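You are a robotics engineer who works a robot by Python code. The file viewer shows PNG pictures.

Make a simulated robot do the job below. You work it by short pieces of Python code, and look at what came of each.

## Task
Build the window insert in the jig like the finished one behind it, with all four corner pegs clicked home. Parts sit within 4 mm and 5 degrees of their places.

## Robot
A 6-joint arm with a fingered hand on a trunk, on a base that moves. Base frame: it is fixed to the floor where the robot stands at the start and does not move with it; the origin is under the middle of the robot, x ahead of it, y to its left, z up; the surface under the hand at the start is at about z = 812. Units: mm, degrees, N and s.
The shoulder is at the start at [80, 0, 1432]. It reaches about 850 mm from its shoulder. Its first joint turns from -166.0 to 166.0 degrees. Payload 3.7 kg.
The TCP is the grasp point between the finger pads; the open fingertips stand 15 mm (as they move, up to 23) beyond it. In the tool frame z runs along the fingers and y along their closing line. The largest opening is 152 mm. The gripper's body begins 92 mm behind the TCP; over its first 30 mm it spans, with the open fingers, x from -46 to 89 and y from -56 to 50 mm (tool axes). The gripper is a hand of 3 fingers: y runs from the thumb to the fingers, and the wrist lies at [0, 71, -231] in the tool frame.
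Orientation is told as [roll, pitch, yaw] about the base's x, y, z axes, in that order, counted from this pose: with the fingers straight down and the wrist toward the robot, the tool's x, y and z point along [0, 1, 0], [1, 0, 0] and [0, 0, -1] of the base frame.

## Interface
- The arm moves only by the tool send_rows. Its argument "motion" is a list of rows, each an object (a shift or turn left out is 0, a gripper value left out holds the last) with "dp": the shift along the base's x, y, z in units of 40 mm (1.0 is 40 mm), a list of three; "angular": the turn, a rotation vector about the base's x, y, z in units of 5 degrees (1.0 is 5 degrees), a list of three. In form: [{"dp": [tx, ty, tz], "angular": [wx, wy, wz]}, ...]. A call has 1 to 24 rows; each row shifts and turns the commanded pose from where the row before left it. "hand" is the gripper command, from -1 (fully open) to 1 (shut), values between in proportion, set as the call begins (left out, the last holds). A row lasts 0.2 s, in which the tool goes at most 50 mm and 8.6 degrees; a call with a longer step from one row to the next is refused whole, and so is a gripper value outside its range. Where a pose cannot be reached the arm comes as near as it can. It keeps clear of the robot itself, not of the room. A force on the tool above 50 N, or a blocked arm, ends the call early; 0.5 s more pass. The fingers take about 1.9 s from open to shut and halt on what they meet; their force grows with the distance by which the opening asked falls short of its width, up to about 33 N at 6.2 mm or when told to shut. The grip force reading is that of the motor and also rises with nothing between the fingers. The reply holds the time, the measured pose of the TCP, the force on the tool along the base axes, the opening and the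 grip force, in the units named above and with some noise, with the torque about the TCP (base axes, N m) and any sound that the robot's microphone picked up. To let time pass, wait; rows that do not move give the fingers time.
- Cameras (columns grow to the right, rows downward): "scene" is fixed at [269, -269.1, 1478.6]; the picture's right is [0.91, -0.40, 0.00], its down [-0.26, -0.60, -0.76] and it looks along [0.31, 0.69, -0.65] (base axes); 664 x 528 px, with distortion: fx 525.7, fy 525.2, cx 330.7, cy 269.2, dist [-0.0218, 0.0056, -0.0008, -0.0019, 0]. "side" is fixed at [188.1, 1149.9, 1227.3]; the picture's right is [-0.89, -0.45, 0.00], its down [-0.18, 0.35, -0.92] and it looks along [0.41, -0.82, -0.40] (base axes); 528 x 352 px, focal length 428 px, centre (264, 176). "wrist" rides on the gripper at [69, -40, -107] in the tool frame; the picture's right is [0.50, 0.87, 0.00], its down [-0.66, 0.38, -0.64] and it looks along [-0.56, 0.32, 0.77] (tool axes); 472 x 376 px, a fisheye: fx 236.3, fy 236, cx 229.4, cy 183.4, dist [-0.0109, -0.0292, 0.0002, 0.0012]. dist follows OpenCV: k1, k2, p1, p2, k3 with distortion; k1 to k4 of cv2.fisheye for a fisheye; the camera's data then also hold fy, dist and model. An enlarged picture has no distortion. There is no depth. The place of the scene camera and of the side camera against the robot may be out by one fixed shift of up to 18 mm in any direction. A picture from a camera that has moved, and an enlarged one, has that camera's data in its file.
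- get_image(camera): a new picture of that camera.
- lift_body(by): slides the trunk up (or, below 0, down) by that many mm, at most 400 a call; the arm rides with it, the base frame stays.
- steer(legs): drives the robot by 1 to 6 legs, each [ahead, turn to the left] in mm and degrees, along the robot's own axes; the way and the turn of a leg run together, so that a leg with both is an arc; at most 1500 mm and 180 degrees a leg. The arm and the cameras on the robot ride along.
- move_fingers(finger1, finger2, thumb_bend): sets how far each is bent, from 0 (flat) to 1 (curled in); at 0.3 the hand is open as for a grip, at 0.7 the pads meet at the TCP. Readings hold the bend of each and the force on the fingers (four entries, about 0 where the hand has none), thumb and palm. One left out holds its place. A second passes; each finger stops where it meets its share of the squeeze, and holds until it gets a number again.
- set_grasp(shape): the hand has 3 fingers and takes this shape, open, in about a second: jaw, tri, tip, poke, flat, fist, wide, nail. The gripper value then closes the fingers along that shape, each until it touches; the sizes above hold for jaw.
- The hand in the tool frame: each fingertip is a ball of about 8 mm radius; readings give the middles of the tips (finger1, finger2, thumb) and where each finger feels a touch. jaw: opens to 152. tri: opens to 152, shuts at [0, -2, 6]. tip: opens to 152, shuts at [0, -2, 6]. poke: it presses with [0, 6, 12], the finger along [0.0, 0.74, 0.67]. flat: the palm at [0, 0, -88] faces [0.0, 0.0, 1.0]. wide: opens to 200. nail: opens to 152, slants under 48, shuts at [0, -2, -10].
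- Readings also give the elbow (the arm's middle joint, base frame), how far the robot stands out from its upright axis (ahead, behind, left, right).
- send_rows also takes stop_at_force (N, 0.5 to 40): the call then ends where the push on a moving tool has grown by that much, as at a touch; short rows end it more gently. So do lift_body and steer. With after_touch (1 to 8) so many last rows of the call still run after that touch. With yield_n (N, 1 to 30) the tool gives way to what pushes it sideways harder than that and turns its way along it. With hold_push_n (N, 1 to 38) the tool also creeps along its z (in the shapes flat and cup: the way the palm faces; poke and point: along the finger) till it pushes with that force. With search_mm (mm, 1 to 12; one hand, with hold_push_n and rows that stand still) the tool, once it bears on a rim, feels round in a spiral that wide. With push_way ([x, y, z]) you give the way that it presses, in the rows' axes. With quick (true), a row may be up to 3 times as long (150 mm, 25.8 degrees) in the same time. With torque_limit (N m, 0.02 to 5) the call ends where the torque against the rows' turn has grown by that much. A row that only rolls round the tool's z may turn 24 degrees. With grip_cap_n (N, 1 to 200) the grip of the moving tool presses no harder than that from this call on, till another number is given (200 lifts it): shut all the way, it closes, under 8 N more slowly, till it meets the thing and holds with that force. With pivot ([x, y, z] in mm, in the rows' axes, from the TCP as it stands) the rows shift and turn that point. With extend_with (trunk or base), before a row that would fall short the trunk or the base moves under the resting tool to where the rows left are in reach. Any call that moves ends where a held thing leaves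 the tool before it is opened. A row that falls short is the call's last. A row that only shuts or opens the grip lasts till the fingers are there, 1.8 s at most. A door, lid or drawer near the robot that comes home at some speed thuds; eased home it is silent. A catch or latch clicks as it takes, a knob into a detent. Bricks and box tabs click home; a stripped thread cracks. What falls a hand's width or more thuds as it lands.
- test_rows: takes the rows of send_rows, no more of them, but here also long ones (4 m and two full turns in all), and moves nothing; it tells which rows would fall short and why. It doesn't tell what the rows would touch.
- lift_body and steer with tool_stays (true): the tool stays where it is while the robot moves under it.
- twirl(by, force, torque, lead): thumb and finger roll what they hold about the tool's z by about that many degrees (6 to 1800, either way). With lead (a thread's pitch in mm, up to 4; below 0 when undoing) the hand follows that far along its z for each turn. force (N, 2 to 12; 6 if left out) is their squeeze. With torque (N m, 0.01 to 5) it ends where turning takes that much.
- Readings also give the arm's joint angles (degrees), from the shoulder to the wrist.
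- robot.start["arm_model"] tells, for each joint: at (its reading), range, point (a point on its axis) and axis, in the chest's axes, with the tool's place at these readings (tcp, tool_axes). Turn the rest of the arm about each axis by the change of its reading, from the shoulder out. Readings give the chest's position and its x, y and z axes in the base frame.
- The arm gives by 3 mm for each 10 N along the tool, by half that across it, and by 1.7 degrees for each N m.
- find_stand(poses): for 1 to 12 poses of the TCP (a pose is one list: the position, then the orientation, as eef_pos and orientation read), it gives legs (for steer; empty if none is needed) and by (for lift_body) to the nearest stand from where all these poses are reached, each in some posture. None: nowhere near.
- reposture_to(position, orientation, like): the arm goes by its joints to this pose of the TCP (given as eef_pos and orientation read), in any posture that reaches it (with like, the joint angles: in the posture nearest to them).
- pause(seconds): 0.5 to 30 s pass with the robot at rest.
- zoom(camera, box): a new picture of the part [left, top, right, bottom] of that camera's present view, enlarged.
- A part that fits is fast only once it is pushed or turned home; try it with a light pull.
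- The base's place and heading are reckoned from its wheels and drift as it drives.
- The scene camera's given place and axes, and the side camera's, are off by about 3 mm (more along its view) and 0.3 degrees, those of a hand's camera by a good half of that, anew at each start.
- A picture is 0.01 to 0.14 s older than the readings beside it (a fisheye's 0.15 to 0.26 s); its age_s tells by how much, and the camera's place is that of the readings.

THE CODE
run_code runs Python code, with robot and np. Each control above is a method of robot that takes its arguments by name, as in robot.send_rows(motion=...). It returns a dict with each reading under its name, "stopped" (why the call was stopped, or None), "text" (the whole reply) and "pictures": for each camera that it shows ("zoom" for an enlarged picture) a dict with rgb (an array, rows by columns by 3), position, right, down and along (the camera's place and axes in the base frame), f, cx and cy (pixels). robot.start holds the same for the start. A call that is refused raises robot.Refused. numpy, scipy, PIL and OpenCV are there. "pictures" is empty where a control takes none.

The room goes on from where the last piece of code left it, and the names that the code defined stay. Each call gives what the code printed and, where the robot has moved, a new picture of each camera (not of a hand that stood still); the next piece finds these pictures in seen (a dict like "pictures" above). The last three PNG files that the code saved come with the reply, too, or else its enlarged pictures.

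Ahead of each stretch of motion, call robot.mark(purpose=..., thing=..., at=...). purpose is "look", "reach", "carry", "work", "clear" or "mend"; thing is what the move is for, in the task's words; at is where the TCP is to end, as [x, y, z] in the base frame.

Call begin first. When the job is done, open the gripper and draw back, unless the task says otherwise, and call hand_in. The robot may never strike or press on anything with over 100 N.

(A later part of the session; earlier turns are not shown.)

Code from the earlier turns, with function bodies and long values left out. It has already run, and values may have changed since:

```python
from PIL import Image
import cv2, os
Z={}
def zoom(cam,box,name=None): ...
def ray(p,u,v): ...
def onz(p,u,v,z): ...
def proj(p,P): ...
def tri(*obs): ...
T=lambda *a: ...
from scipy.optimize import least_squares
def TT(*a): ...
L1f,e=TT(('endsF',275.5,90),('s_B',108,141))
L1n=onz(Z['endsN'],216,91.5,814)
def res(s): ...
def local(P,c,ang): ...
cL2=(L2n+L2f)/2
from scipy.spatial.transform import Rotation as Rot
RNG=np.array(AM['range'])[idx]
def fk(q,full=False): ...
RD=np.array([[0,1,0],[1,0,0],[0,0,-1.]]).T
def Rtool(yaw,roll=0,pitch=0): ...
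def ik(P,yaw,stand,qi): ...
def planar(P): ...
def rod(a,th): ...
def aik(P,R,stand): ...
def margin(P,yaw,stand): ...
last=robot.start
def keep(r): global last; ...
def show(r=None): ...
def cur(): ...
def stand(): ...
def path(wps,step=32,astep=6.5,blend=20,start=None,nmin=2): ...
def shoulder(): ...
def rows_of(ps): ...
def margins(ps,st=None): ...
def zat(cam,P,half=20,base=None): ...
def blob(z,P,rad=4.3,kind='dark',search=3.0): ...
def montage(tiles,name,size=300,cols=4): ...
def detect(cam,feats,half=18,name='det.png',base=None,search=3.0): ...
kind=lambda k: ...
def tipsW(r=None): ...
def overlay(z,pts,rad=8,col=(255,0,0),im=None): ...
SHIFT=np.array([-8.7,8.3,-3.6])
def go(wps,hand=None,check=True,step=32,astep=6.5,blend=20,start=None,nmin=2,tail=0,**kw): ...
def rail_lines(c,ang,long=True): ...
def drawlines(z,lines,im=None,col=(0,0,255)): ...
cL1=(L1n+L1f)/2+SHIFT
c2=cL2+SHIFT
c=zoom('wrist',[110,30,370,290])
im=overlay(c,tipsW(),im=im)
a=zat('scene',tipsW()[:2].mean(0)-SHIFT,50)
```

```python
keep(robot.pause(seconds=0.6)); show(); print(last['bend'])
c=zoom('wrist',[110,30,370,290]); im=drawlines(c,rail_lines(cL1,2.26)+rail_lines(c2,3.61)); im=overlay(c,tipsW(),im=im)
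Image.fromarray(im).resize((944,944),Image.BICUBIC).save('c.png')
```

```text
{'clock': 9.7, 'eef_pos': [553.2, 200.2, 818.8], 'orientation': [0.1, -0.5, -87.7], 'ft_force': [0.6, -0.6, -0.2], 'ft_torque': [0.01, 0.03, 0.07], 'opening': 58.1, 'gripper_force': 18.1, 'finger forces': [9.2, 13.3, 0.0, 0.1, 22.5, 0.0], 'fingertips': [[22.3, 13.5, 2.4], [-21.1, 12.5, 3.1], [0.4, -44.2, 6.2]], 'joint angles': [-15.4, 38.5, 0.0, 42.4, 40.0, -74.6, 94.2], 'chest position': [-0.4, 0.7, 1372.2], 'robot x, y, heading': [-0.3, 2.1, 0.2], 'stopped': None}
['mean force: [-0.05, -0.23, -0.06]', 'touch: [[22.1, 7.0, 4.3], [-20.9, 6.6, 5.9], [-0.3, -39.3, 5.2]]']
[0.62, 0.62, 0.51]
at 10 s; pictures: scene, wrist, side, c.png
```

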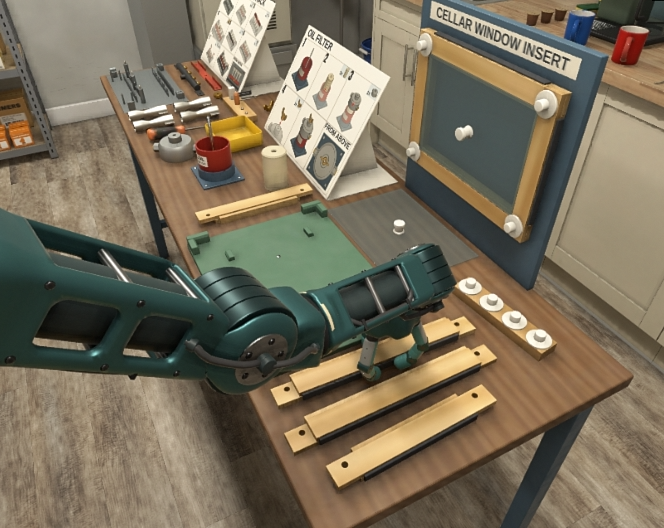

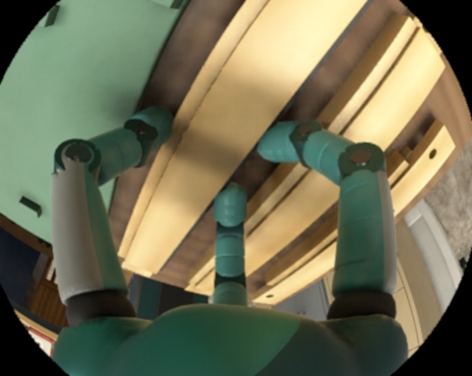

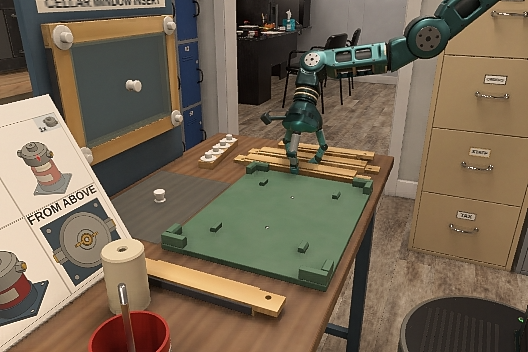

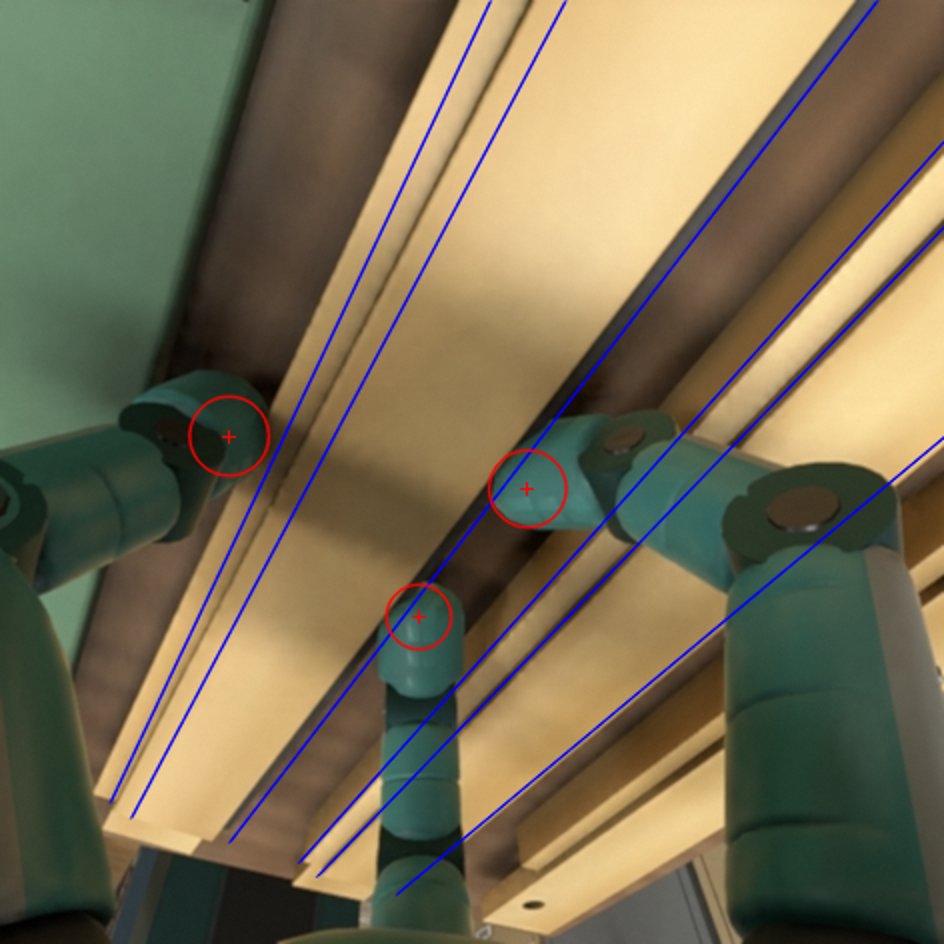

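```python
def drive_margin(P,yaw,stands): return [float(margins([np.r_[P,0,0,yaw]],s)[0]) for s in stands]
sts=[(0,0,h,1372) for h in (0,25,50,77)]+[(95*t,414*t,77,1372) for t in (.25,.5,.75,1)]
for P,yaw in [((372,440,880),-108),((372,440,880),-112),((420,420,880),-116),((440,400,880),-122),((450,430,880),-118)]:
    print(P,yaw,drive_margin(P,yaw,sts))
B=(95,414,77,1372)
for z in (880,831): print(aik([364.5,447.3,z],Rtool(-176.8),B))
```

```text
(372, 440, 880) -108 [12.0, 14.0, 19.0, 24.0, 29.0, 26.0, 14.0, 0.0]
(372, 440, 880) -112 [7.0, 10.0, 14.0, 19.0, 25.0, 28.0, 17.0, 3.0]
(420, 420, 880) -116 [9.0, 12.0, 16.0, 21.0, 28.0, 28.0, 18.0, 6.0]
(440, 400, 880) -122 [5.0, 8.0, 13.0, 18.0, 25.0, 30.0, 20.0, 10.0]
(450, 430, 880) -118 [9.0, 12.0, 17.0, 22.0, 27.0, 31.0, 21.0, 11.0]
(array([ 92.04, -16.99, 131.14,  11.97, -75.89, 162.88]), np.float64(321.4833567825736))
(array([ 92.04, -18.66, 121.51,  12.84, -64.85, 160.3 ]), np.float64(362.4641217944081))
at 10 s; pictures: none, as the robot has not moved
```

```python
robot.mark(purpose='carry',thing='first long rail',at=[364.5,447.3,831])
P,O=cur()
ps1=path([((P[0],P[1],845),-87.7)],step=12)
ps2=path([((P[0],P[1]+2,885),-88),((450,425,885),-118)],step=28,astep=5,blend=20,start=(ps1[-1,:3],ps1[-1,3:]))
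ps=np.vstack([ps1,ps2[1:]]); print(len(ps),margins(ps))
rows=rows_of(ps); t=robot.test_rows(motion=rows)['text']; assert 'would fall short' not in t,t
keep(robot.send_rows(motion=rows)); show()
```

```text
17 [40. 40. 38. 36. 35. 33. 29. 31. 34. 37. 40. 38. 31. 25. 19. 13. 10.]
{'clock': 13.5, 'eef_pos': [448.5, 424.9, 883.6], 'orientation': [-0.3, 0.6, -117.5], 'ft_force': [-0.7, -0.7, -1.4], 'ft_torque': [-0.04, -0.01, 0.02], 'opening': 58.7, 'gripper_force': 17.8, 'finger forces': [9.1, 13.0, 0.0, 0.0, 22.1, 0.0], 'fingertips': [[22.8, 13.2, 3.4], [-22.4, 12.7, 3.1], [0.4, -44.2, 6.2]], 'joint angles': [-47.0, 35.9, 0.0, 61.5, 12.0, -58.4, 162.0], 'chest position': [-0.2, 0.7, 1372.2], 'robot x, y, heading': [-0.3, 2.1, 0.2], 'stopped': None}
['touch: [[23.5, 8.0, 2.4], [-21.7, 7.1, 4.8], [0.3, -39.3, 6.7]]']
at 13 s; pictures: scene, wrist, side
```

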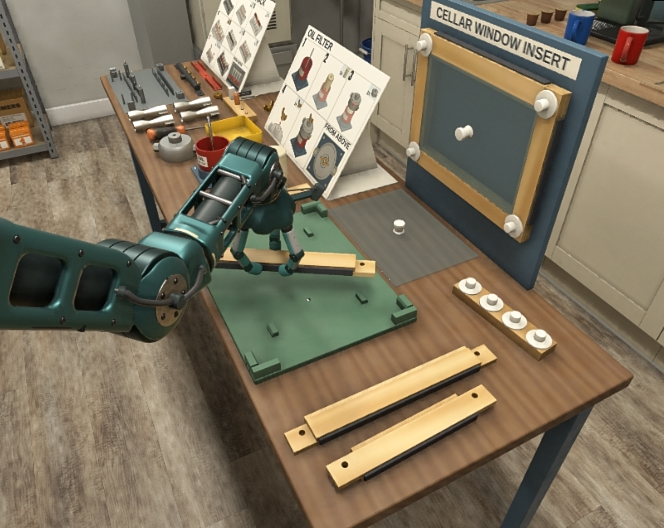

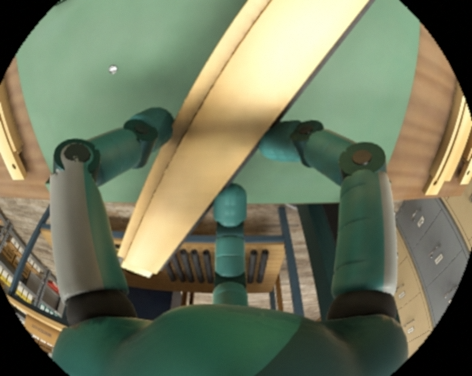

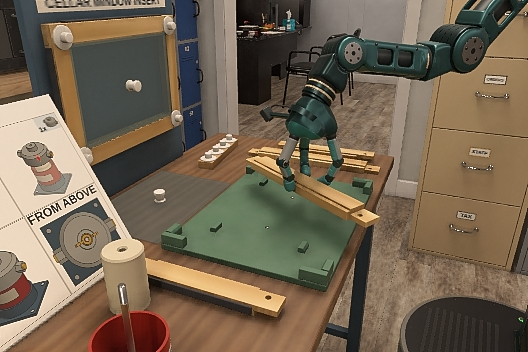

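```python
def toolframe(r=None):
    r=r or last; o=r['orientation']; return np.array(r['eef_pos'],float),Rtool(o[2],o[0],o[1])
P,R=toolframe()
hs=[P+R@np.array([s*158,-20,8.7]) for s in (1,-1)]
Dsc=detect('scene',{'a':(hs[0]-SHIFT,'dark',4.3)},half=20,name='a.png')
Dsd=detect('side',{'a':(hs[0]-SHIFT,'dark',4.3),'b':(hs[1]-SHIFT,'dark',4.3)},half=16,name='b.png')
if 'a' in Dsc and 'a' in Dsd:
    X,e=tri(Dsc['a'],Dsd['a']); print(R.T@(X+SHIFT-P),e)
keep(robot.steer(legs=[[0,77],[425,0]],tool_stays=True)); show()
```

```text
{'clock': 34.2, 'eef_pos': [451.3, 422.1, 885.0], 'orientation': [0.1, 0.0, -117.9], 'ft_force': [0.4, 0.3, -2.1], 'ft_torque': [-0.03, -0.02, -0.03], 'opening': 58.8, 'gripper_force': 17.8, 'finger forces': [9.0, 12.8, 0.0, 0.0, 22.0, 0.0], 'fingertips': [[22.8, 13.2, 3.4], [-22.4, 12.7, 3.1], [0.4, -44.2, 6.2]], 'joint angles': [100.5, 7.8, 0.0, 106.7, 41.7, -105.8, 109.5], 'chest position': [93.5, 415.6, 1372.2], 'robot x, y, heading': [93.7, 411.7, 77.0], 'stopped': None}
['touch: [[22.8, 7.6, 3.5], [-22.0, 7.1, 5.3], [0.4, -39.3, 5.7]]']
at 34 s; pictures: scene, wrist, side, a.png, b.png
```

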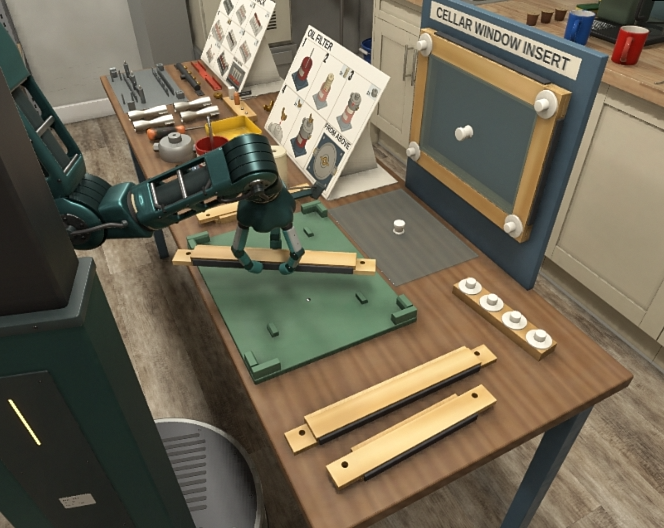

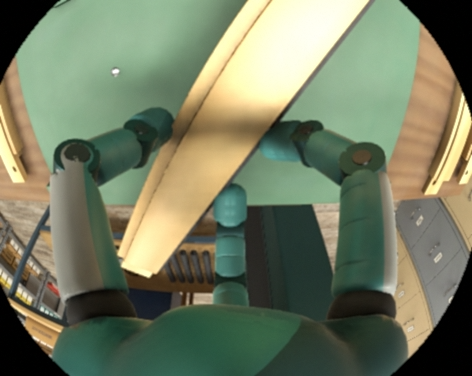

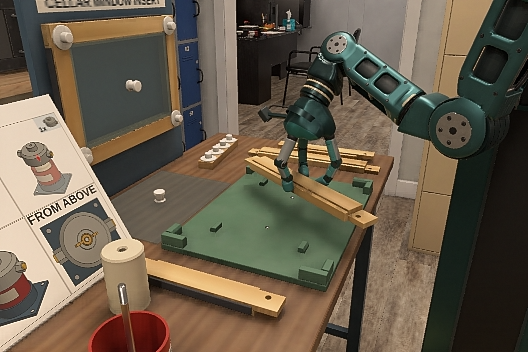

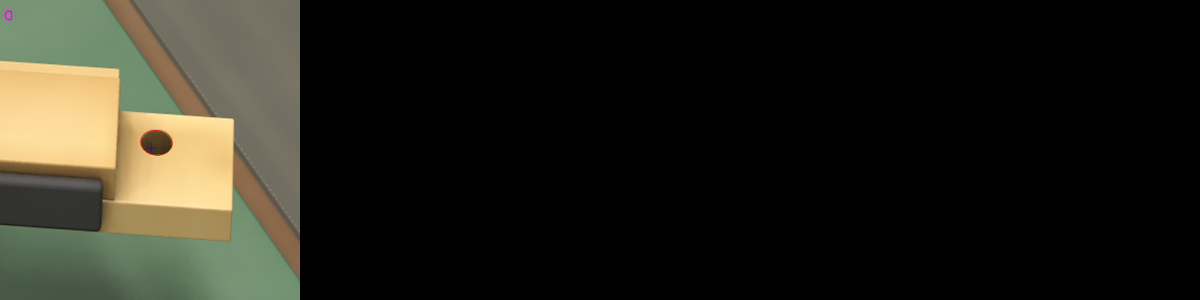

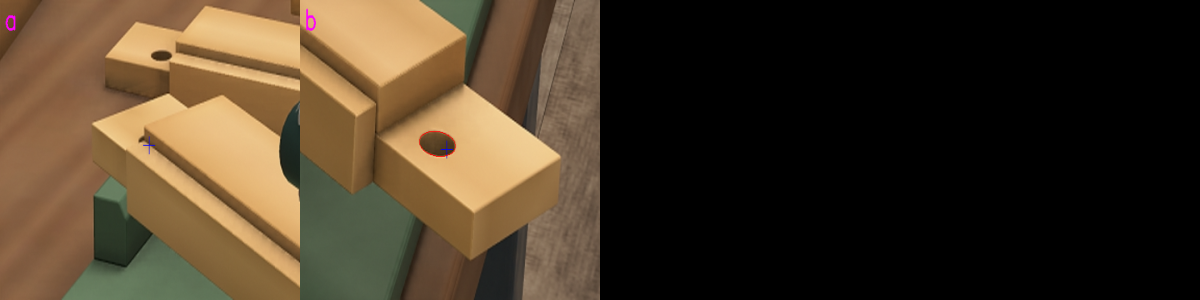

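```python
C=[ # name, height class, scene obs, side obs
('sc1','scr',('scr',223,106),('s_scr',159,278)),('sc2','scr',('scr',419,390),('s_scr',307,102)),
('S2n','top',('jC',221,66),('s_C',132.5,238)),
('Ce','blk',('jC',213,171),('s_C',260,121)),('Cc','blk',('jC',78,208),('s_C',377,149)),
('Dc','blk',('jD',388,162),('s_D',95,173)),('De','blk',('jD',272,194),('s_D',220,204)),('Ds','blk',('jD',445,226),('s_D',181,106)),
('Ac','blk',('jA',191,310),('s_A',417,214)),('Ae','blk',('jA',367,245),('s_A',315,201)),('As','blk',('jA',130,182),('s_A',405,259)),
('Bc','blk',('jB',478,259),('s_B',168,153)),('Be','blk',('jB',336,312),('s_B',261,166)),('Bs','blk',('jB',387,157),('s_B',124,185)),
('L1f','lap',('endsF',275.5,90),('s_B',108,141)),('L2f','lap',('endsF',360,209.5),('s_B',186,100)),('L2n','lap',('endsN',271,251),('s_A',399.5,155.5)),
('S1n','top',('endsN',442.5,380.5),('s_A',373,75.5)),('S1f','top',('endsF',352,394),('s_B',360,53.5)),
('knob','knob',('pane',309,195),('s_knob',259.5,155)),
('p1','peg',('pegs',152,81),('s_pegs',195,194)),('p2','peg',('pegs',267,166),('s_pegs',239,157)),('p3','peg',('pegs',387,257),('s_pegs',280,122)),('p4','peg',('pegs',520,354),('s_pegs',318,90))]
C=[c for c in C if c[0]!='As']
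def adj(p,x):
    R=Rot.from_rotvec(np.radians(x[3:6])).as_matrix(); q=dict(p)
    q['position']=np.array(p['position'])+x[:3]
    for k in('right','down','along'): q[k]=R@np.array(p[k])
    return q
X0=np.array([TT(c[2],c[3])[0] for c in C]); cls=['scr','blk','knob','peg']
def resBA(x):
    out=[]; a,b=x[:6],x[6:12]; H=dict(zip(cls,x[12:16])); H['top']=823.6; H['lap']=813.6
    XY=x[16:].reshape(-1,2)
    for c,xy in zip(C,XY):
        P=np.r_[xy,H[c[1]]]
        for (n,u,v),e in((c[2],a),(c[3],b)):
            out+=list((proj(adj(Z[n],e),P)[0]-[u,v])/1.0)
    return np.r_[out,a[:3]/3,a[3:]/.3,b[:3]/3,b[3:]/.3]
r=least_squares(resBA,np.r_[np.zeros(12),816.7,833.8,829.7,841,X0[:,:2].ravel()],loss='soft_l1')
ADJ={'scene':r.x[:6],'side':r.x[6:12]}; print(ADJ,r.x[12:16]); print(np.round(r.fun[:-12].reshape(-1,4),1).T)
H=dict(zip(cls,r.x[12:16])); H['top']=823.6; H['lap']=813.6
W={c[0]:np.r_[xy,H[c[1]]] for c,xy in zip(C,r.x[16:].reshape(-1,2))}
for k in W: print(k,W[k],W[k]-X0[list(W).index(k)])
def fx(p):
    return adj(p,ADJ['scene' if p['position'][1]<0 else 'side'])
cJ=np.mean([W[k] for k in('Ac','Bc','Cc','Dc')],0); print(cJ,(W['sc1']+W['sc2'])/2)
ang=lambda a,b:np.degrees(np.arctan2(*(b-a)[[1,0]]))
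print(ang(W['Ac'],W['Bc']),ang(W['Cc'],W['Dc']),ang(W['Ac'],W['Cc'])-90,ang(W['Bc'],W['Dc'])-90,ang(W['sc2'],W['sc1'])-90)
```

```text
{'scene': array([ 0.08, -1.23, -2.66,  0.22,  0.25,  0.08]), 'side': array([-0.08,  1.23, -1.15, -0.08,  0.05, -0.08])} [816.68 833.77 829.4  840.44]
[[ 0.1  0.   0.7  0.  -1.2  0.1 -0.5 -0.   0.5 -0.5 -0.1  0.2  0.1  0.1 -0.1  0.2  0.1 -0.2  0.3  0.1 -0.1  0.1 -0.3]
 [-0.1 -0.   0.3 -1.2  0.4 -0.8  0.5  0.5 -0.   0.2 -0.1  0.1  0.4 -0.3  0.1 -0.2 -0.2  0.1 -0.5 -0.2 -0.1 -0.1  0.7]
 [ 0.2  0.1  0.4  0.5 -2.4  0.3 -0.5 -0.2  0.9 -1.3  0.   0.1 -0.2  0.3 -0.2  0.4  0.3 -0.2  0.3  0.2  0.   0.2 -0.9]
 [ 0.1  0.   1.1 -0.7 -0.5 -0.1 -0.5  0.2  3.8 -0.6 -1.3  1.1  1.7 -0.  -0.3 -0.  -0.2 -0.4  0.3  0.2 -0.6  0.2 -0.1]]
sc1 [497.65 517.11 816.68] [-3.03  1.6   0.03]
sc2 [505.59 376.87 816.68] [-2.98  1.22 -0.14]
S2n [402.92 706.   823.6 ] [-2.98  2.17  0.3 ]
Ce [384.57 635.35 833.77] [-2.92  1.98  0.8 ]
Cc [340.95 632.72 833.77] [-2.57  2.22  0.43]
Dc [640.39 649.44 833.77] [-3.45  1.73  0.17]
De [596.71 646.76 833.77] [-3.35  1.76  0.1 ]
Ds [642.34 605.26 833.77] [-3.32  1.63 -0.23]
Ac [362.58 244.78 833.77] [-2.91  1.57 -1.19]
Ae [406.66 246.36 833.77] [-2.56  0.82  0.06]
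Bc [662.08 260.1  833.77] [-3.35  0.83  0.  ]
Be [618.38 258.22 833.77] [-3.14  1.12 -0.7 ]
Bs [659.72 304.01 833.77] [-3.14  1.35 -1.02]
L1f [717.19 214.67 813.6 ] [-3.6   1.05 -0.34]
L2f [710.87 149.78 813.6 ] [-3.61  1.02 -0.3 ]
L2n [396.29 129.5  813.6 ] [-2.9   0.64  0.18]
S1n [428.86  54.84 823.6 ] [-2.99  0.58  0.29]
S1f [652.66  76.35 823.6 ] [-3.48  0.91 -0.11]
knob [764.31 503.66 829.4 ] [-3.53  1.4  -0.36]
p1 [785.49 279.25 840.44] [-3.6   1.1  -0.66]
p2 [795.39 227.67 840.44] [-3.72  1.02 -0.45]
p3 [804.5  176.69 840.44] [-3.78  1.05 -0.66]
p4 [814.56 125.33 840.44] [-3.61  1.17 -0.8 ]
[501.5  446.76 833.77] [501.62 446.99 816.68]
2.9283428123878483 3.196962661581289 3.190420916696155 3.18749035339944 3.2411566701509997
at 34 s; pictures: none, as the robot has not moved
```

```python
cJ=np.array([501.55,446.85,815.6]); aJ=3.19
SHIFT=np.array([-5.6,7.1,-3.6])
def J(x,y,z=0):  # jig axes -> camera world
    a=np.radians(aJ); return cJ+np.array([x*np.cos(a)-y*np.sin(a),x*np.sin(a)+y*np.cos(a),z])
def toJ(P):
    d=np.array(P)-cJ; a=np.radians(aJ); return np.array([d[0]*np.cos(a)+d[1]*np.sin(a),-d[0]*np.sin(a)+d[1]*np.cos(a),d[2]])
tgt=J(-113-20,0)+SHIFT; print(tgt)
go([((tgt[0]+8,tgt[1]-2,876),-171),((tgt[0],tgt[1],858),-176.8)],step=22,astep=5,blend=12); show()
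```

```text
[363.16 446.55 812.  ]
{'clock': 37.3, 'eef_pos': [363.4, 447.5, 857.9], 'orientation': [-0.1, 0.0, -176.5], 'ft_force': [-0.1, -0.1, -1.3], 'ft_torque': [-0.01, 0.02, -0.02], 'opening': 58.8, 'gripper_force': 17.9, 'finger forces': [9.1, 12.7, 0.0, 0.0, 21.8, 0.0], 'fingertips': [[22.8, 13.2, 3.4], [-22.4, 12.7, 3.1], [0.4, -44.2, 6.2]], 'joint angles': [92.7, -17.8, 0.0, 126.9, 13.0, -71.1, 161.0], 'chest position': [93.4, 415.5, 1372.2], 'robot x, y, heading': [93.7, 411.7, 77.0], 'stopped': None}
['touch: [[23.3, 7.9, 2.4], [-21.9, 7.0, 5.0], [-0.2, -38.9, 6.1]]']
at 37 s; pictures: scene, wrist, side
```

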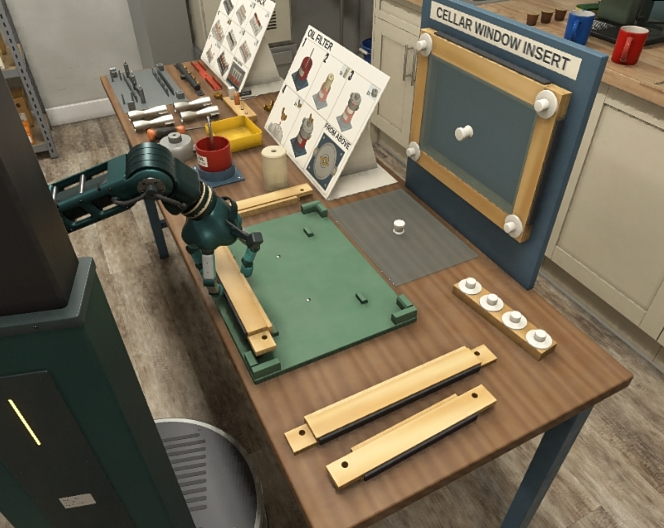

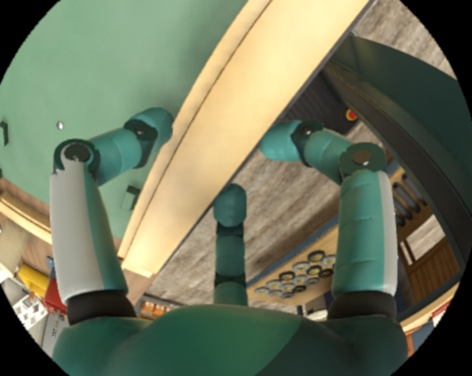

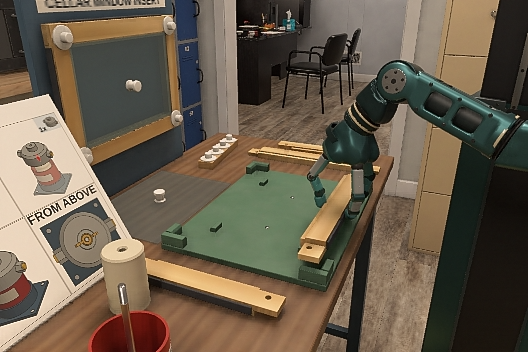

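```python
def zw(cam,P,half,name=None):
    p=fx(seen[cam]); u,v=proj(p,P)[0]; Hh,Ww=p['rgb'].shape[:2]; asp=Ww/Hh
    hw=int(round(half*asp)); l=int(np.clip(round(u-hw),0,Ww-2*hw)); t=int(np.clip(round(v-half),0,Hh-2*half))
    z=fx(zoom(cam,[l,t,l+2*hw,t+2*half]))
    if name: Z[name]=z
    return z
a=zw('scene',J(-120,-158,30),36,'h1'); b=zw('side',J(-120,158,30),28,'h2')
for z,s in((a,-1),(b,1)):
    e=blob(z,J(-113,s*158,37)); print(e,toJ(onz(z,*e[0],815.6+37)))
```

```text
((349.41217041015625, 205.8610382080078), (31.775659561157227, 43.26179122924805), 82.55635833740234) [-113.43 -151.07   37.  ]
((226.953369140625, 148.48387145996094), (20.431753158569336, 38.394569396972656), 93.26561737060547) [-110.11  159.27   37.  ]
at 37 s; pictures: 080_zoom.png, 081_zoom.png
```

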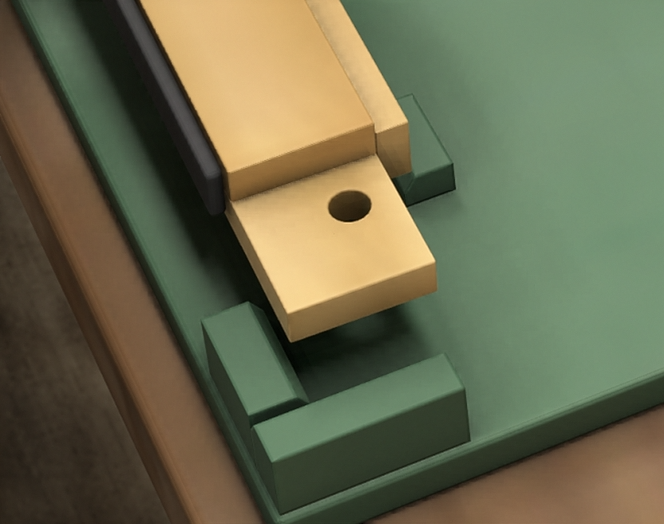

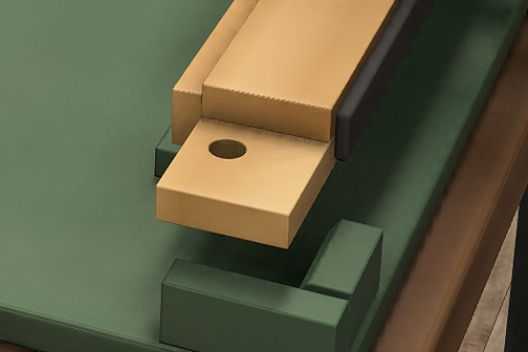

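```python
a=zw('scene',J(-120,120,40),40,'h3'); b=zw('side',J(-120,-120,40),28,'h4')
Z['h5']=zoom('wrist',[100,200,200,300])
```

```text
at 37 s; pictures: 082_zoom.png, 083_zoom.png, 084_zoom.png
```

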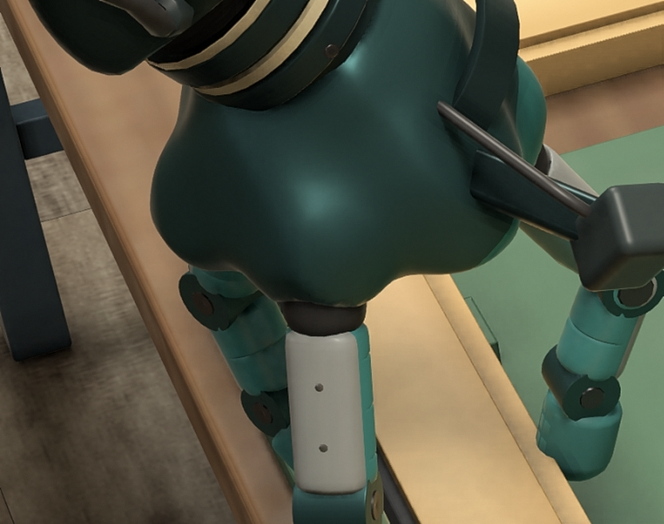

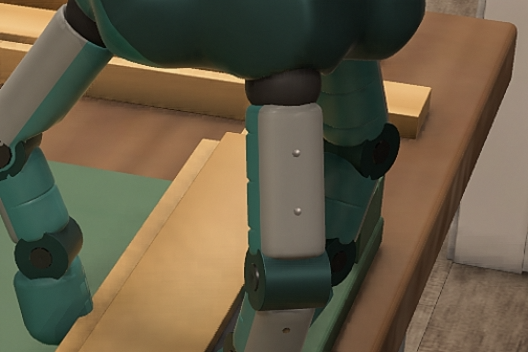

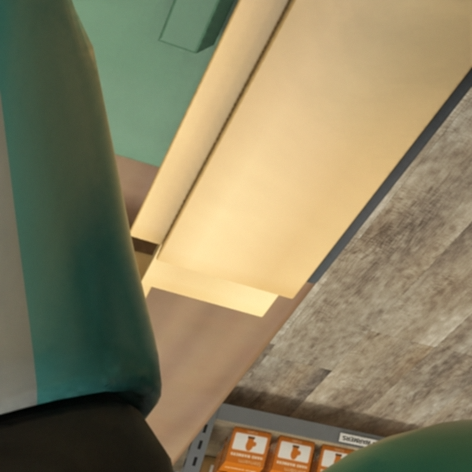

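```python
c2=(W['L2n']+W['L2f'])/2; a2=ang(W['L2n'],W['L2f']); print(c2,a2,np.linalg.norm(W['L2n']-W['L2f']))
for nm,n,u,v,z in [('lap inner top N','endsN',201,253,813.6),('lap outer bottom N','endsN',241,344,803.6),('body top outer N','endsN',329,274,823.6),('body top inner N','endsN',288,199,823.6),('ledge top inner N','endsN',279,186,820),
   ('lap outer top F','endsF',447,230,813.6),('lap inner top F','endsF',388,169,813.6),('body top outer F','endsF',379,247,823.6),('body top inner F','endsF',320,184,823.6),('ledge inner F','endsF',305,177,820)]:
    print(nm,local(onz(fx(Z[n]),u,v,z),c2,a2))
print(tri((fx(Z['endsF']),305,177),(fx(Z['s_B']),194,104)))
for nm,n,u,v,z in [('A stop bottom outer','jA',315,81,815.6),('B long end inner bottom','jB',304,325,815.6),('B short end inner bottom','jB',339,219,815.6),('B stop outer bottom','jB',155,212,815.6),
  ('C long end inner bottom','jC',235,237,815.6),('C short end inner','jC',169,318,815.6),('C stop outer','jC',358,369,815.6),('D long end inner','jD',289,258,815.6),('D short end inner','jD',410,279,815.6),('D stop outer','jD',357,397,815.6)]:
    print(nm,toJ(onz(fx(Z[n]),u,v,z)))
def fit_pose(obs,x0,prior=None):
    """obs: (pic,u,v,model point in part axes); pose in jig axes: x,y,z,rx,ry,rz"""
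    def f(x):
        R=Rot.from_euler('xyz',x[3:],degrees=True).as_matrix(); out=[]
        for p,u,v,m in obs:
            X=J(*(x[:3]+R@np.array(m,float))); o,d=ray(p,u,v); w=X-o; out+=list(w-d*(w@d))
        if prior is not None: out+=list((x-x0)*prior)
        return out
    r=least_squares(f,np.array(x0,float)); n=len(obs)*3
    return r.x,np.linalg.norm(np.array(r.fun[:n]).reshape(-1,3),axis=1)
# near rail: part axes = jig axes, origin on the hole line at the bottom
hl,hh,hb=180.5,157.6,146.0
obs=[(Z['h1'],349.4,205.9,(0,-hh,10)),(Z['h1'],435,261,(11.3,-hl,10)),(Z['h1'],288,313,(-22.7,-hl,10)),(Z['h1'],291,342,(-22.7,-hl,0)),(Z['h1'],437,291,(11.3,-hl,0)),(Z['h1'],374,124,(11.3,-hb,20)),(Z['h1'],227,173,(-22.7,-hb,20)),(Z['h1'],408,123,(19.3,-hb,16.5)),
(Z['h2'],227,148.5,(0,hh,10)),(Z['h2'],157,188,(11.3,hl,10)),(Z['h2'],289,215,(-22.7,hl,10)),(Z['h2'],288,249,(-22.7,hl,0)),(Z['h2'],157,220,(11.3,hl,0)),(Z['h2'],202,85,(11.3,hb,20)),(Z['h2'],331,109,(-22.7,hb,20)),(Z['h2'],173,90,(19.3,hb,16.5)),
(Z['h4'],202,139,(19.3,-hb,16.5)),(Z['h4'],227,132,(11.3,-hb,20))]
print(*fit_pose(obs,[-113,0,27,0,0,0]))
```

```text
[553.58 139.64 813.6 ] 3.689361706152196 315.2347942000521
lap inner top N [-180.18   10.83  813.6 ]
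lap outer bottom N [-180.21  -22.45  803.6 ]
body top outer N [-145.97  -23.47  823.6 ]
body top inner N [-145.71   10.34  823.6 ]
ledge top inner N [-145.36   18.99  820.  ]
lap outer top F [179.99 -22.89 813.6 ]
lap inner top F [180.26  10.95 813.6 ]
body top outer F [145.26 -23.11 823.6 ]
body top inner F [145.41  10.9  823.6 ]
ledge inner F [145.12  18.52 820.  ]
(array([697.34, 167.68, 819.56]), [0.12, 0.12])
A stop bottom outer [ -92.09 -124.49    0.  ]
B long end inner bottom [ 106.67 -180.58    0.  ]
B short end inner bottom [ 136.64 -150.59    0.  ]
B stop outer bottom [  93.03 -125.02    0.  ]
C long end inner bottom [-105.96  182.05    0.  ]
C short end inner [-136.23  151.61    0.  ]
C stop outer [-92.39 101.29   0.  ]
D long end inner [106.11 181.89   0.  ]
D short end inner [136.92 152.04   0.  ]
D stop outer [ 92.82 100.85   0.  ]
[-113.23    6.93   28.58    0.65    1.66   -0.25] [0.32 0.12 0.23 0.35 0.15 0.14 0.26 0.21 0.57 0.5  0.22 0.3  0.41 0.25 0.15 0.33 0.28 0.36]
at 37 s; pictures: none, as the robot has not moved
```

```python
hl,hh,hb=180.0,157.5,145.5
def correct(pose,target,dz_list,gain_rot=(1,1,1),center=(0,0,10)):
    """TCP waypoints that bring a held part from pose to target (jig axes), with the bottom at the given heights"""
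    P,R=toolframe(); Rj=Rot.from_euler('z',aJ,degrees=True)
    drot=(np.array(target[3:])-pose[3:])*gain_rot
    dR=(Rj*Rot.from_euler('xyz',drot,degrees=True)*Rj.inv()).as_matrix()
    c=J(*pose[:3])+SHIFT; out=[]
    O=Rot.from_matrix(dR@R@RD.T).as_euler('xyz',degrees=True)
    y0=path([(P,0)])[0,5]; O[2]+=360*np.round((y0-O[2])/360)
    for z in dz_list:
        c1=J(target[0],target[1],z)+SHIFT; out.append((c1+dR@(P-c),list(O)))
    return out
pose=np.array([-113.23,6.93,28.58,0.65,1.66,-0.25])
SHIFT=np.array([-5.6,1.5,-3.6])
w=correct(pose,[-112.4,0,0,0,0,0],[21.5],gain_rot=(1,.6,1)); print(w)
go(w,step=5); show()
a=zw('scene',J(-120,-158,25),36,'h1'); b=zw('side',J(-120,158,25),28,'h2'); c=zw('side',J(-120,-120,35),28,'h4')
for z,s in((a,-1),(b,1)):
    e=blob(z,J(-112.4,s*157.5,31.5)); print(e,toJ(onz(z,*e[0],815.6+31.5)))
```

```text
[(array([364.31, 440.72, 850.49]), [np.float64(0.5553795295064285), np.float64(0.9924686762886216), np.float64(-176.24997343815346)])]
{'clock': 38.6, 'eef_pos': [363.3, 439.8, 849.5], 'orientation': [0.3, 0.9, -176.8], 'ft_force': [0.4, 0.2, -0.7], 'ft_torque': [-0.03, 0.0, -0.02], 'opening': 58.8, 'gripper_force': 18.2, 'finger forces': [9.1, 12.7, 0.1, 0.0, 21.8, 0.0], 'fingertips': [[22.8, 13.2, 3.4], [-22.4, 12.7, 3.1], [0.4, -44.2, 6.2]], 'joint angles': [94.4, -18.4, 0.0, 125.3, 14.1, -68.3, 158.8], 'chest position': [93.3, 415.6, 1372.2], 'robot x, y, heading': [93.7, 411.7, 77.0], 'stopped': None}
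['touch: [[23.1, 8.0, 3.9], [-22.8, 7.0, 5.1], [0.7, -38.7, 5.9]]']
((352.3520812988281, 235.23629760742188), (31.80816078186035, 43.46609115600586), 81.35651397705078) [-114.76 -159.17   31.5 ]
((231.1773223876953, 147.64385986328125), (20.621429443359375, 37.963111877441406), 93.80848693847656) [-111.26  158.57   31.5 ]
at 39 s; pictures: scene, wrist, side, 087_zoom.png, 088_zoom.png, 089_zoom.png
```

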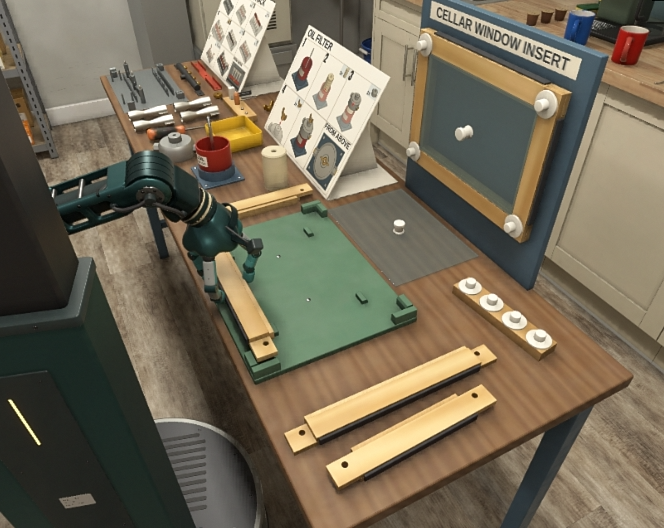

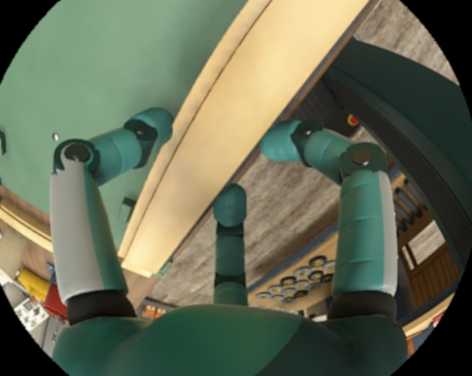

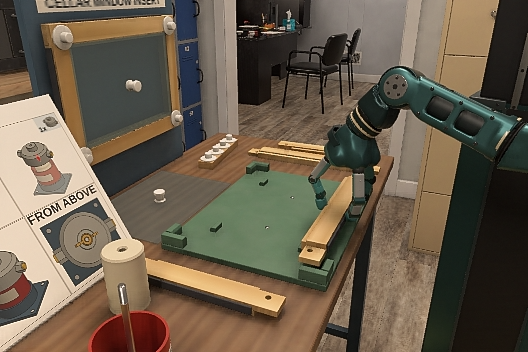

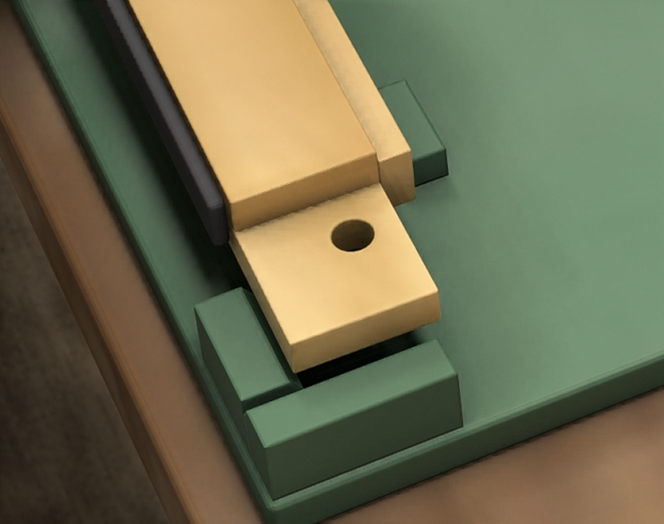

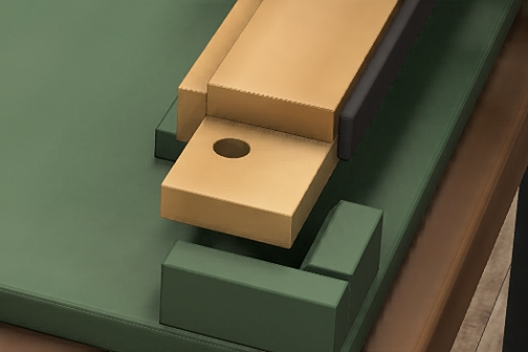

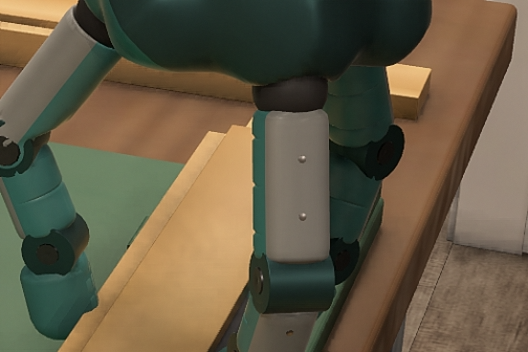

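```python
def rel(steps,**kw):
    rows=[{'dp':[float(x)/40 for x in s[:3]],'angular':[float(x)/5 for x in (s[3:] if len(s)>3 else (0,0,0))]} for s in steps]
    return keep(robot.send_rows(motion=rows,**kw))
rel([(0.3,0.5,-2,0,0,0.55)]+[(0,0,-4)]*4+[(0,0,-2)]*3,stop_at_force=7); show()
a=zw('scene',J(-120,-158,15),36,'h1'); b=zw('side',J(-120,158,15),28,'h2')
for z,s in((a,-1),(b,1)):
    e=blob(z,J(-112.4,s*157.5,10)); print(e,toJ(onz(z,*e[0],815.6+10)) if e else None)
```

```text
{'clock': 40.8, 'eef_pos': [363.7, 441.0, 829.5], 'orientation': [0.2, 1.1, -176.1], 'ft_force': [-0.6, 1.4, -0.1], 'ft_torque': [0.03, -0.02, -0.01], 'opening': 58.8, 'gripper_force': 18.1, 'finger forces': [10.9, 12.7, 0.1, 0.1, 22.9, 0.0], 'fingertips': [[22.8, 13.2, 3.4], [-21.8, 13.4, 3.8], [-0.3, -43.1, 5.8]], 'joint angles': [94.5, -18.7, 0.0, 121.1, 15.1, -64.2, 156.8], 'chest position': [92.8, 414.9, 1373.1], 'robot x, y, heading': [93.7, 411.7, 77.0], 'stopped': "stopped in row 8: the force on the tool changed by as much as was asked; the commanded pose now lies on the row's line, as far along as the tool got"}
['touch: [[22.6, 8.6, 4.3], [-22.2, 7.6, 4.6], [0.0, -38.8, 5.7]]', "stopped in row 8: the force on the tool changed by as much as was asked; the commanded pose now lies on the row's line, as far along as the tool got"]
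((370.1380920410156, 259.3802490234375), (32.28522872924805, 42.760982513427734), 79.13156127929688) [-111.62 -156.98   10.  ]
((229.64590454101562, 183.89244079589844), (20.98634147644043, 37.33843994140625), 94.86520385742188) [-111.29  156.9    10.  ]
at 41 s; pictures: scene, wrist, side, 092_zoom.png, 093_zoom.png
```

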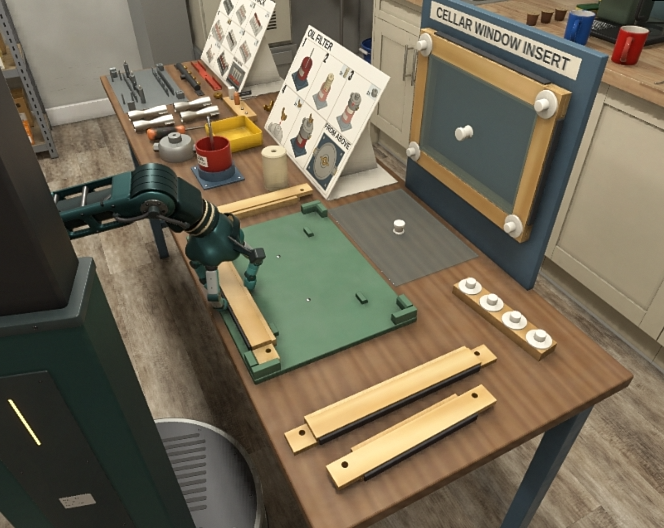

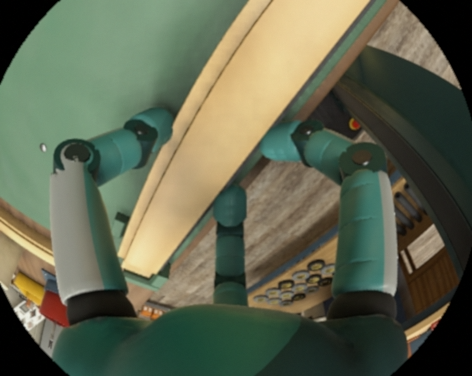

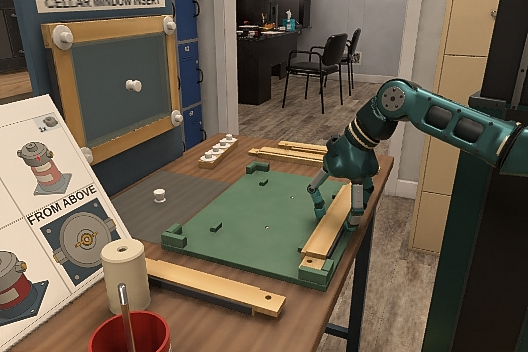

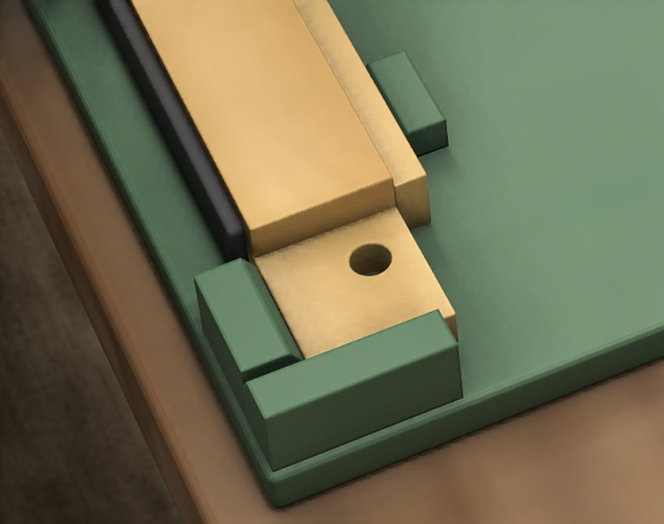

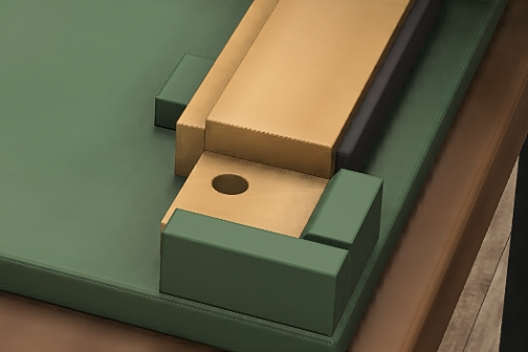

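```python
def elbow_back(q): return -343*np.sin(np.radians(q[1]+5.9))*np.cos(np.radians(q[0]))
def mg(P,yaw,st):
    q,L=aik(P,Rtool(yaw),st)
    if q is None: return -99,0
    return min(np.min(q-RNG[:,0]),np.min(RNG[:,1]-q),(q[2]-15)/1.5),elbow_back(q)
S=SHIFT
jobs=[('L2',c2+S+[0,6,8],[93.7]),('far',J(100,0,18)+S,[183.2]),('S1',(W['S1n']+W['S1f'])/2+S+[0,6,-2],[95.5]),('S1p',J(0,-145,18)+S,[93.2]),
 ('S2',W['S2n']+S+[112,0,-2],[-86.7]),('S2p',J(0,145,18)+S,[-86.8]),('pane',W['knob']+S,range(-180,-90,10)),('panep',J(0,0,42)+S,range(-180,-90,10))]
jobs+=[(k,W[k]+S,range(-220,-90,10)) for k in('p1','p2','p3','p4')]+[('h%d%d'%(a,b),J(112*a,157*b,36)+S,range(-220,-30,10)) for a in(-1,1) for b in(-1,1)]
for (bx,by) in [(181,377),(170,370),(170,350),(160,360),(150,340),(190,390)]:
    h=np.degrees(np.arctan2(by-411.7,bx-93.7))
    for sz in (1372,1340,1300):
        st=(bx,by,h,sz); s=''
        for k,P,ys in jobs:
            b=max([(min(mg(P,y,st)[0],mg(P+[0,0,45],y,st)[0])-max(0,mg(P+[0,0,45],y,st)[1]-60)/5,y) for y in ys])
            s+=' %s:%d'%(k,b[0])+('(%d)'%b[1] if len(ys)>1 else '')
        print(bx,by,round(h),sz,s)
```

```text
181 377 -22 1372  L2:25 far:8 S1:33 S1p:4 S2:36 S2p:25 pane:27(-130) panep:17(-110) p1:29(-220) p2:24(-220) p3:17(-220) p4:-99(-100) h-1-1:-2(-140) h-11:20(-70) h1-1:27(-150) h11:32(-180)
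181 377 -22 1340  L2:19 far:7 S1:27 S1p:0 S2:31 S2p:19 pane:30(-120) panep:11(-110) p1:33(-150) p2:29(-160) p3:23(-170) p4:14(-220) h-1-1:-6(-140) h-11:15(-160) h1-1:23(-220) h11:26(-180)
181 377 -22 1300  L2:12 far:5 S1:20 S1p:-7 S2:24 S2p:12 pane:31(-120) panep:4(-120) p1:30(-150) p2:32(-150) p3:27(-160) p4:19(-170) h-1-1:-9(-140) h-11:7(-80) h1-1:16(-160) h11:20(-110)
170 370 -29 1372  L2:23 far:10 S1:32 S1p:2 S2:37 S2p:26 pane:21(-130) panep:19(-110) p1:24(-220) p2:20(-220) p3:13(-180) p4:-99(-100) h-1-1:-4(-140) h-11:22(-160) h1-1:29(-150) h11:33(-180)
170 370 -29 1340  L2:18 far:8 S1:26 S1p:-2 S2:33 S2p:20 pane:28(-130) panep:13(-110) p1:30(-220) p2:26(-220) p3:20(-220) p4:7(-180) h-1-1:-7(-130) h-11:17(-80) h1-1:23(-220) h11:28(-180)
170 370 -29 1300  L2:11 far:6 S1:19 S1p:-8 S2:26 S2p:13 pane:31(-120) panep:7(-120) p1:31(-140) p2:30(-150) p3:25(-160) p4:16(-220) h-1-1:-9(-140) h-11:11(-150) h1-1:15(-220) h11:21(-110)
170 350 -39 1372  L2:20 far:14 S1:29 S1p:-1 S2:34 S2p:29 pane:17(-140) panep:22(-110) p1:24(-210) p2:20(-210) p3:13(-210) p4:-99(-100) h-1-1:0(-220) h-11:27(-150) h1-1:27(-220) h11:35(-100)
170 350 -39 1340  L2:15 far:12 S1:23 S1p:-6 S2:33 S2p:23 pane:22(-130) panep:16(-110) p1:29(-150) p2:24(-220) p3:19(-170) p4:10(-180) h-1-1:-4(-220) h-11:21(-150) h1-1:21(-220) h11:30(-100)
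170 350 -39 1300  L2:8 far:10 S1:16 S1p:-12 S2:30 S2p:16 pane:27(-120) panep:10(-120) p1:32(-140) p2:30(-150) p3:25(-160) p4:19(-220) h-1-1:-8(-120) h-11:14(-90) h1-1:17(-210) h11:23(-100)
160 360 -38 1372  L2:21 far:12 S1:30 S1p:0 S2:34 S2p:28 pane:14(-180) panep:22(-120) p1:22(-160) p2:16(-170) p3:5(-180) p4:-99(-100) h-1-1:0(-130) h-11:26(-150) h1-1:29(-220) h11:34(-100)
160 360 -38 1340  L2:16 far:10 S1:24 S1p:-4 S2:35 S2p:22 pane:20(-130) panep:17(-120) p1:26(-150) p2:22(-160) p3:15(-170) p4:-99(-100) h-1-1:-3(-130) h-11:21(-150) h1-1:23(-150) h11:30(-180)
160 360 -38 1300  L2:9 far:8 S1:17 S1p:-10 S2:29 S2p:15 pane:26(-130) panep:10(-120) p1:31(-220) p2:27(-220) p3:23(-220) p4:14(-180) h-1-1:-4(-130) h-11:14(-90) h1-1:17(-150) h11:23(-180)
150 340 -52 1372  L2:18 far:16 S1:27 S1p:-1 S2:23 S2p:31 pane:-99(-100) panep:24(-110) p1:12(-160) p2:2(-170) p3:-99(-100) p4:-99(-100) h-1-1:8(-120) h-11:27(-80) h1-1:31(-140) h11:31(-180)
150 340 -52 1340  L2:13 far:14 S1:21 S1p:-6 S2:29 S2p:25 pane:3(-170) panep:20(-180) p1:18(-150) p2:14(-160) p3:6(-200) p4:-99(-100) h-1-1:5(-120) h-11:22(-150) h1-1:25(-140) h11:34(-180)
150 340 -52 1300  L2:7 far:12 S1:14 S1p:-12 S2:33 S2p:18 pane:16(-180) panep:13(-120) p1:25(-150) p2:22(-210) p3:17(-210) p4:3(-180) h-1-1:-2(-120) h-11:16(-90) h1-1:19(-210) h11:28(-180)
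190 390 -13 1372  L2:28 far:4 S1:33 S1p:8 S2:35 S2p:23 pane:32(-130) panep:14(-110) p1:30(-150) p2:25(-160) p3:18(-180) p4:0(-210) h-1-1:2(-150) h-11:16(-70) h1-1:26(-160) h11:30(-180)
190 390 -13 1340  L2:22 far:3 S1:29 S1p:2 S2:29 S2p:17 pane:34(-120) panep:9(-110) p1:35(-150) p2:30(-160) p3:24(-170) p4:13(-180) h-1-1:-1(-150) h-11:10(-70) h1-1:23(-160) h11:25(-110)
190 390 -13 1300  L2:15 far:2 S1:22 S1p:-4 S2:22 S2p:10 pane:28(-120) panep:1(-120) p1:29(-150) p2:30(-150) p3:28(-160) p4:21(-180) h-1-1:-7(-160) h-11:4(-70) h1-1:16(-220) h11:18(-110)
at 41 s; pictures: none, as the robot has not moved
```

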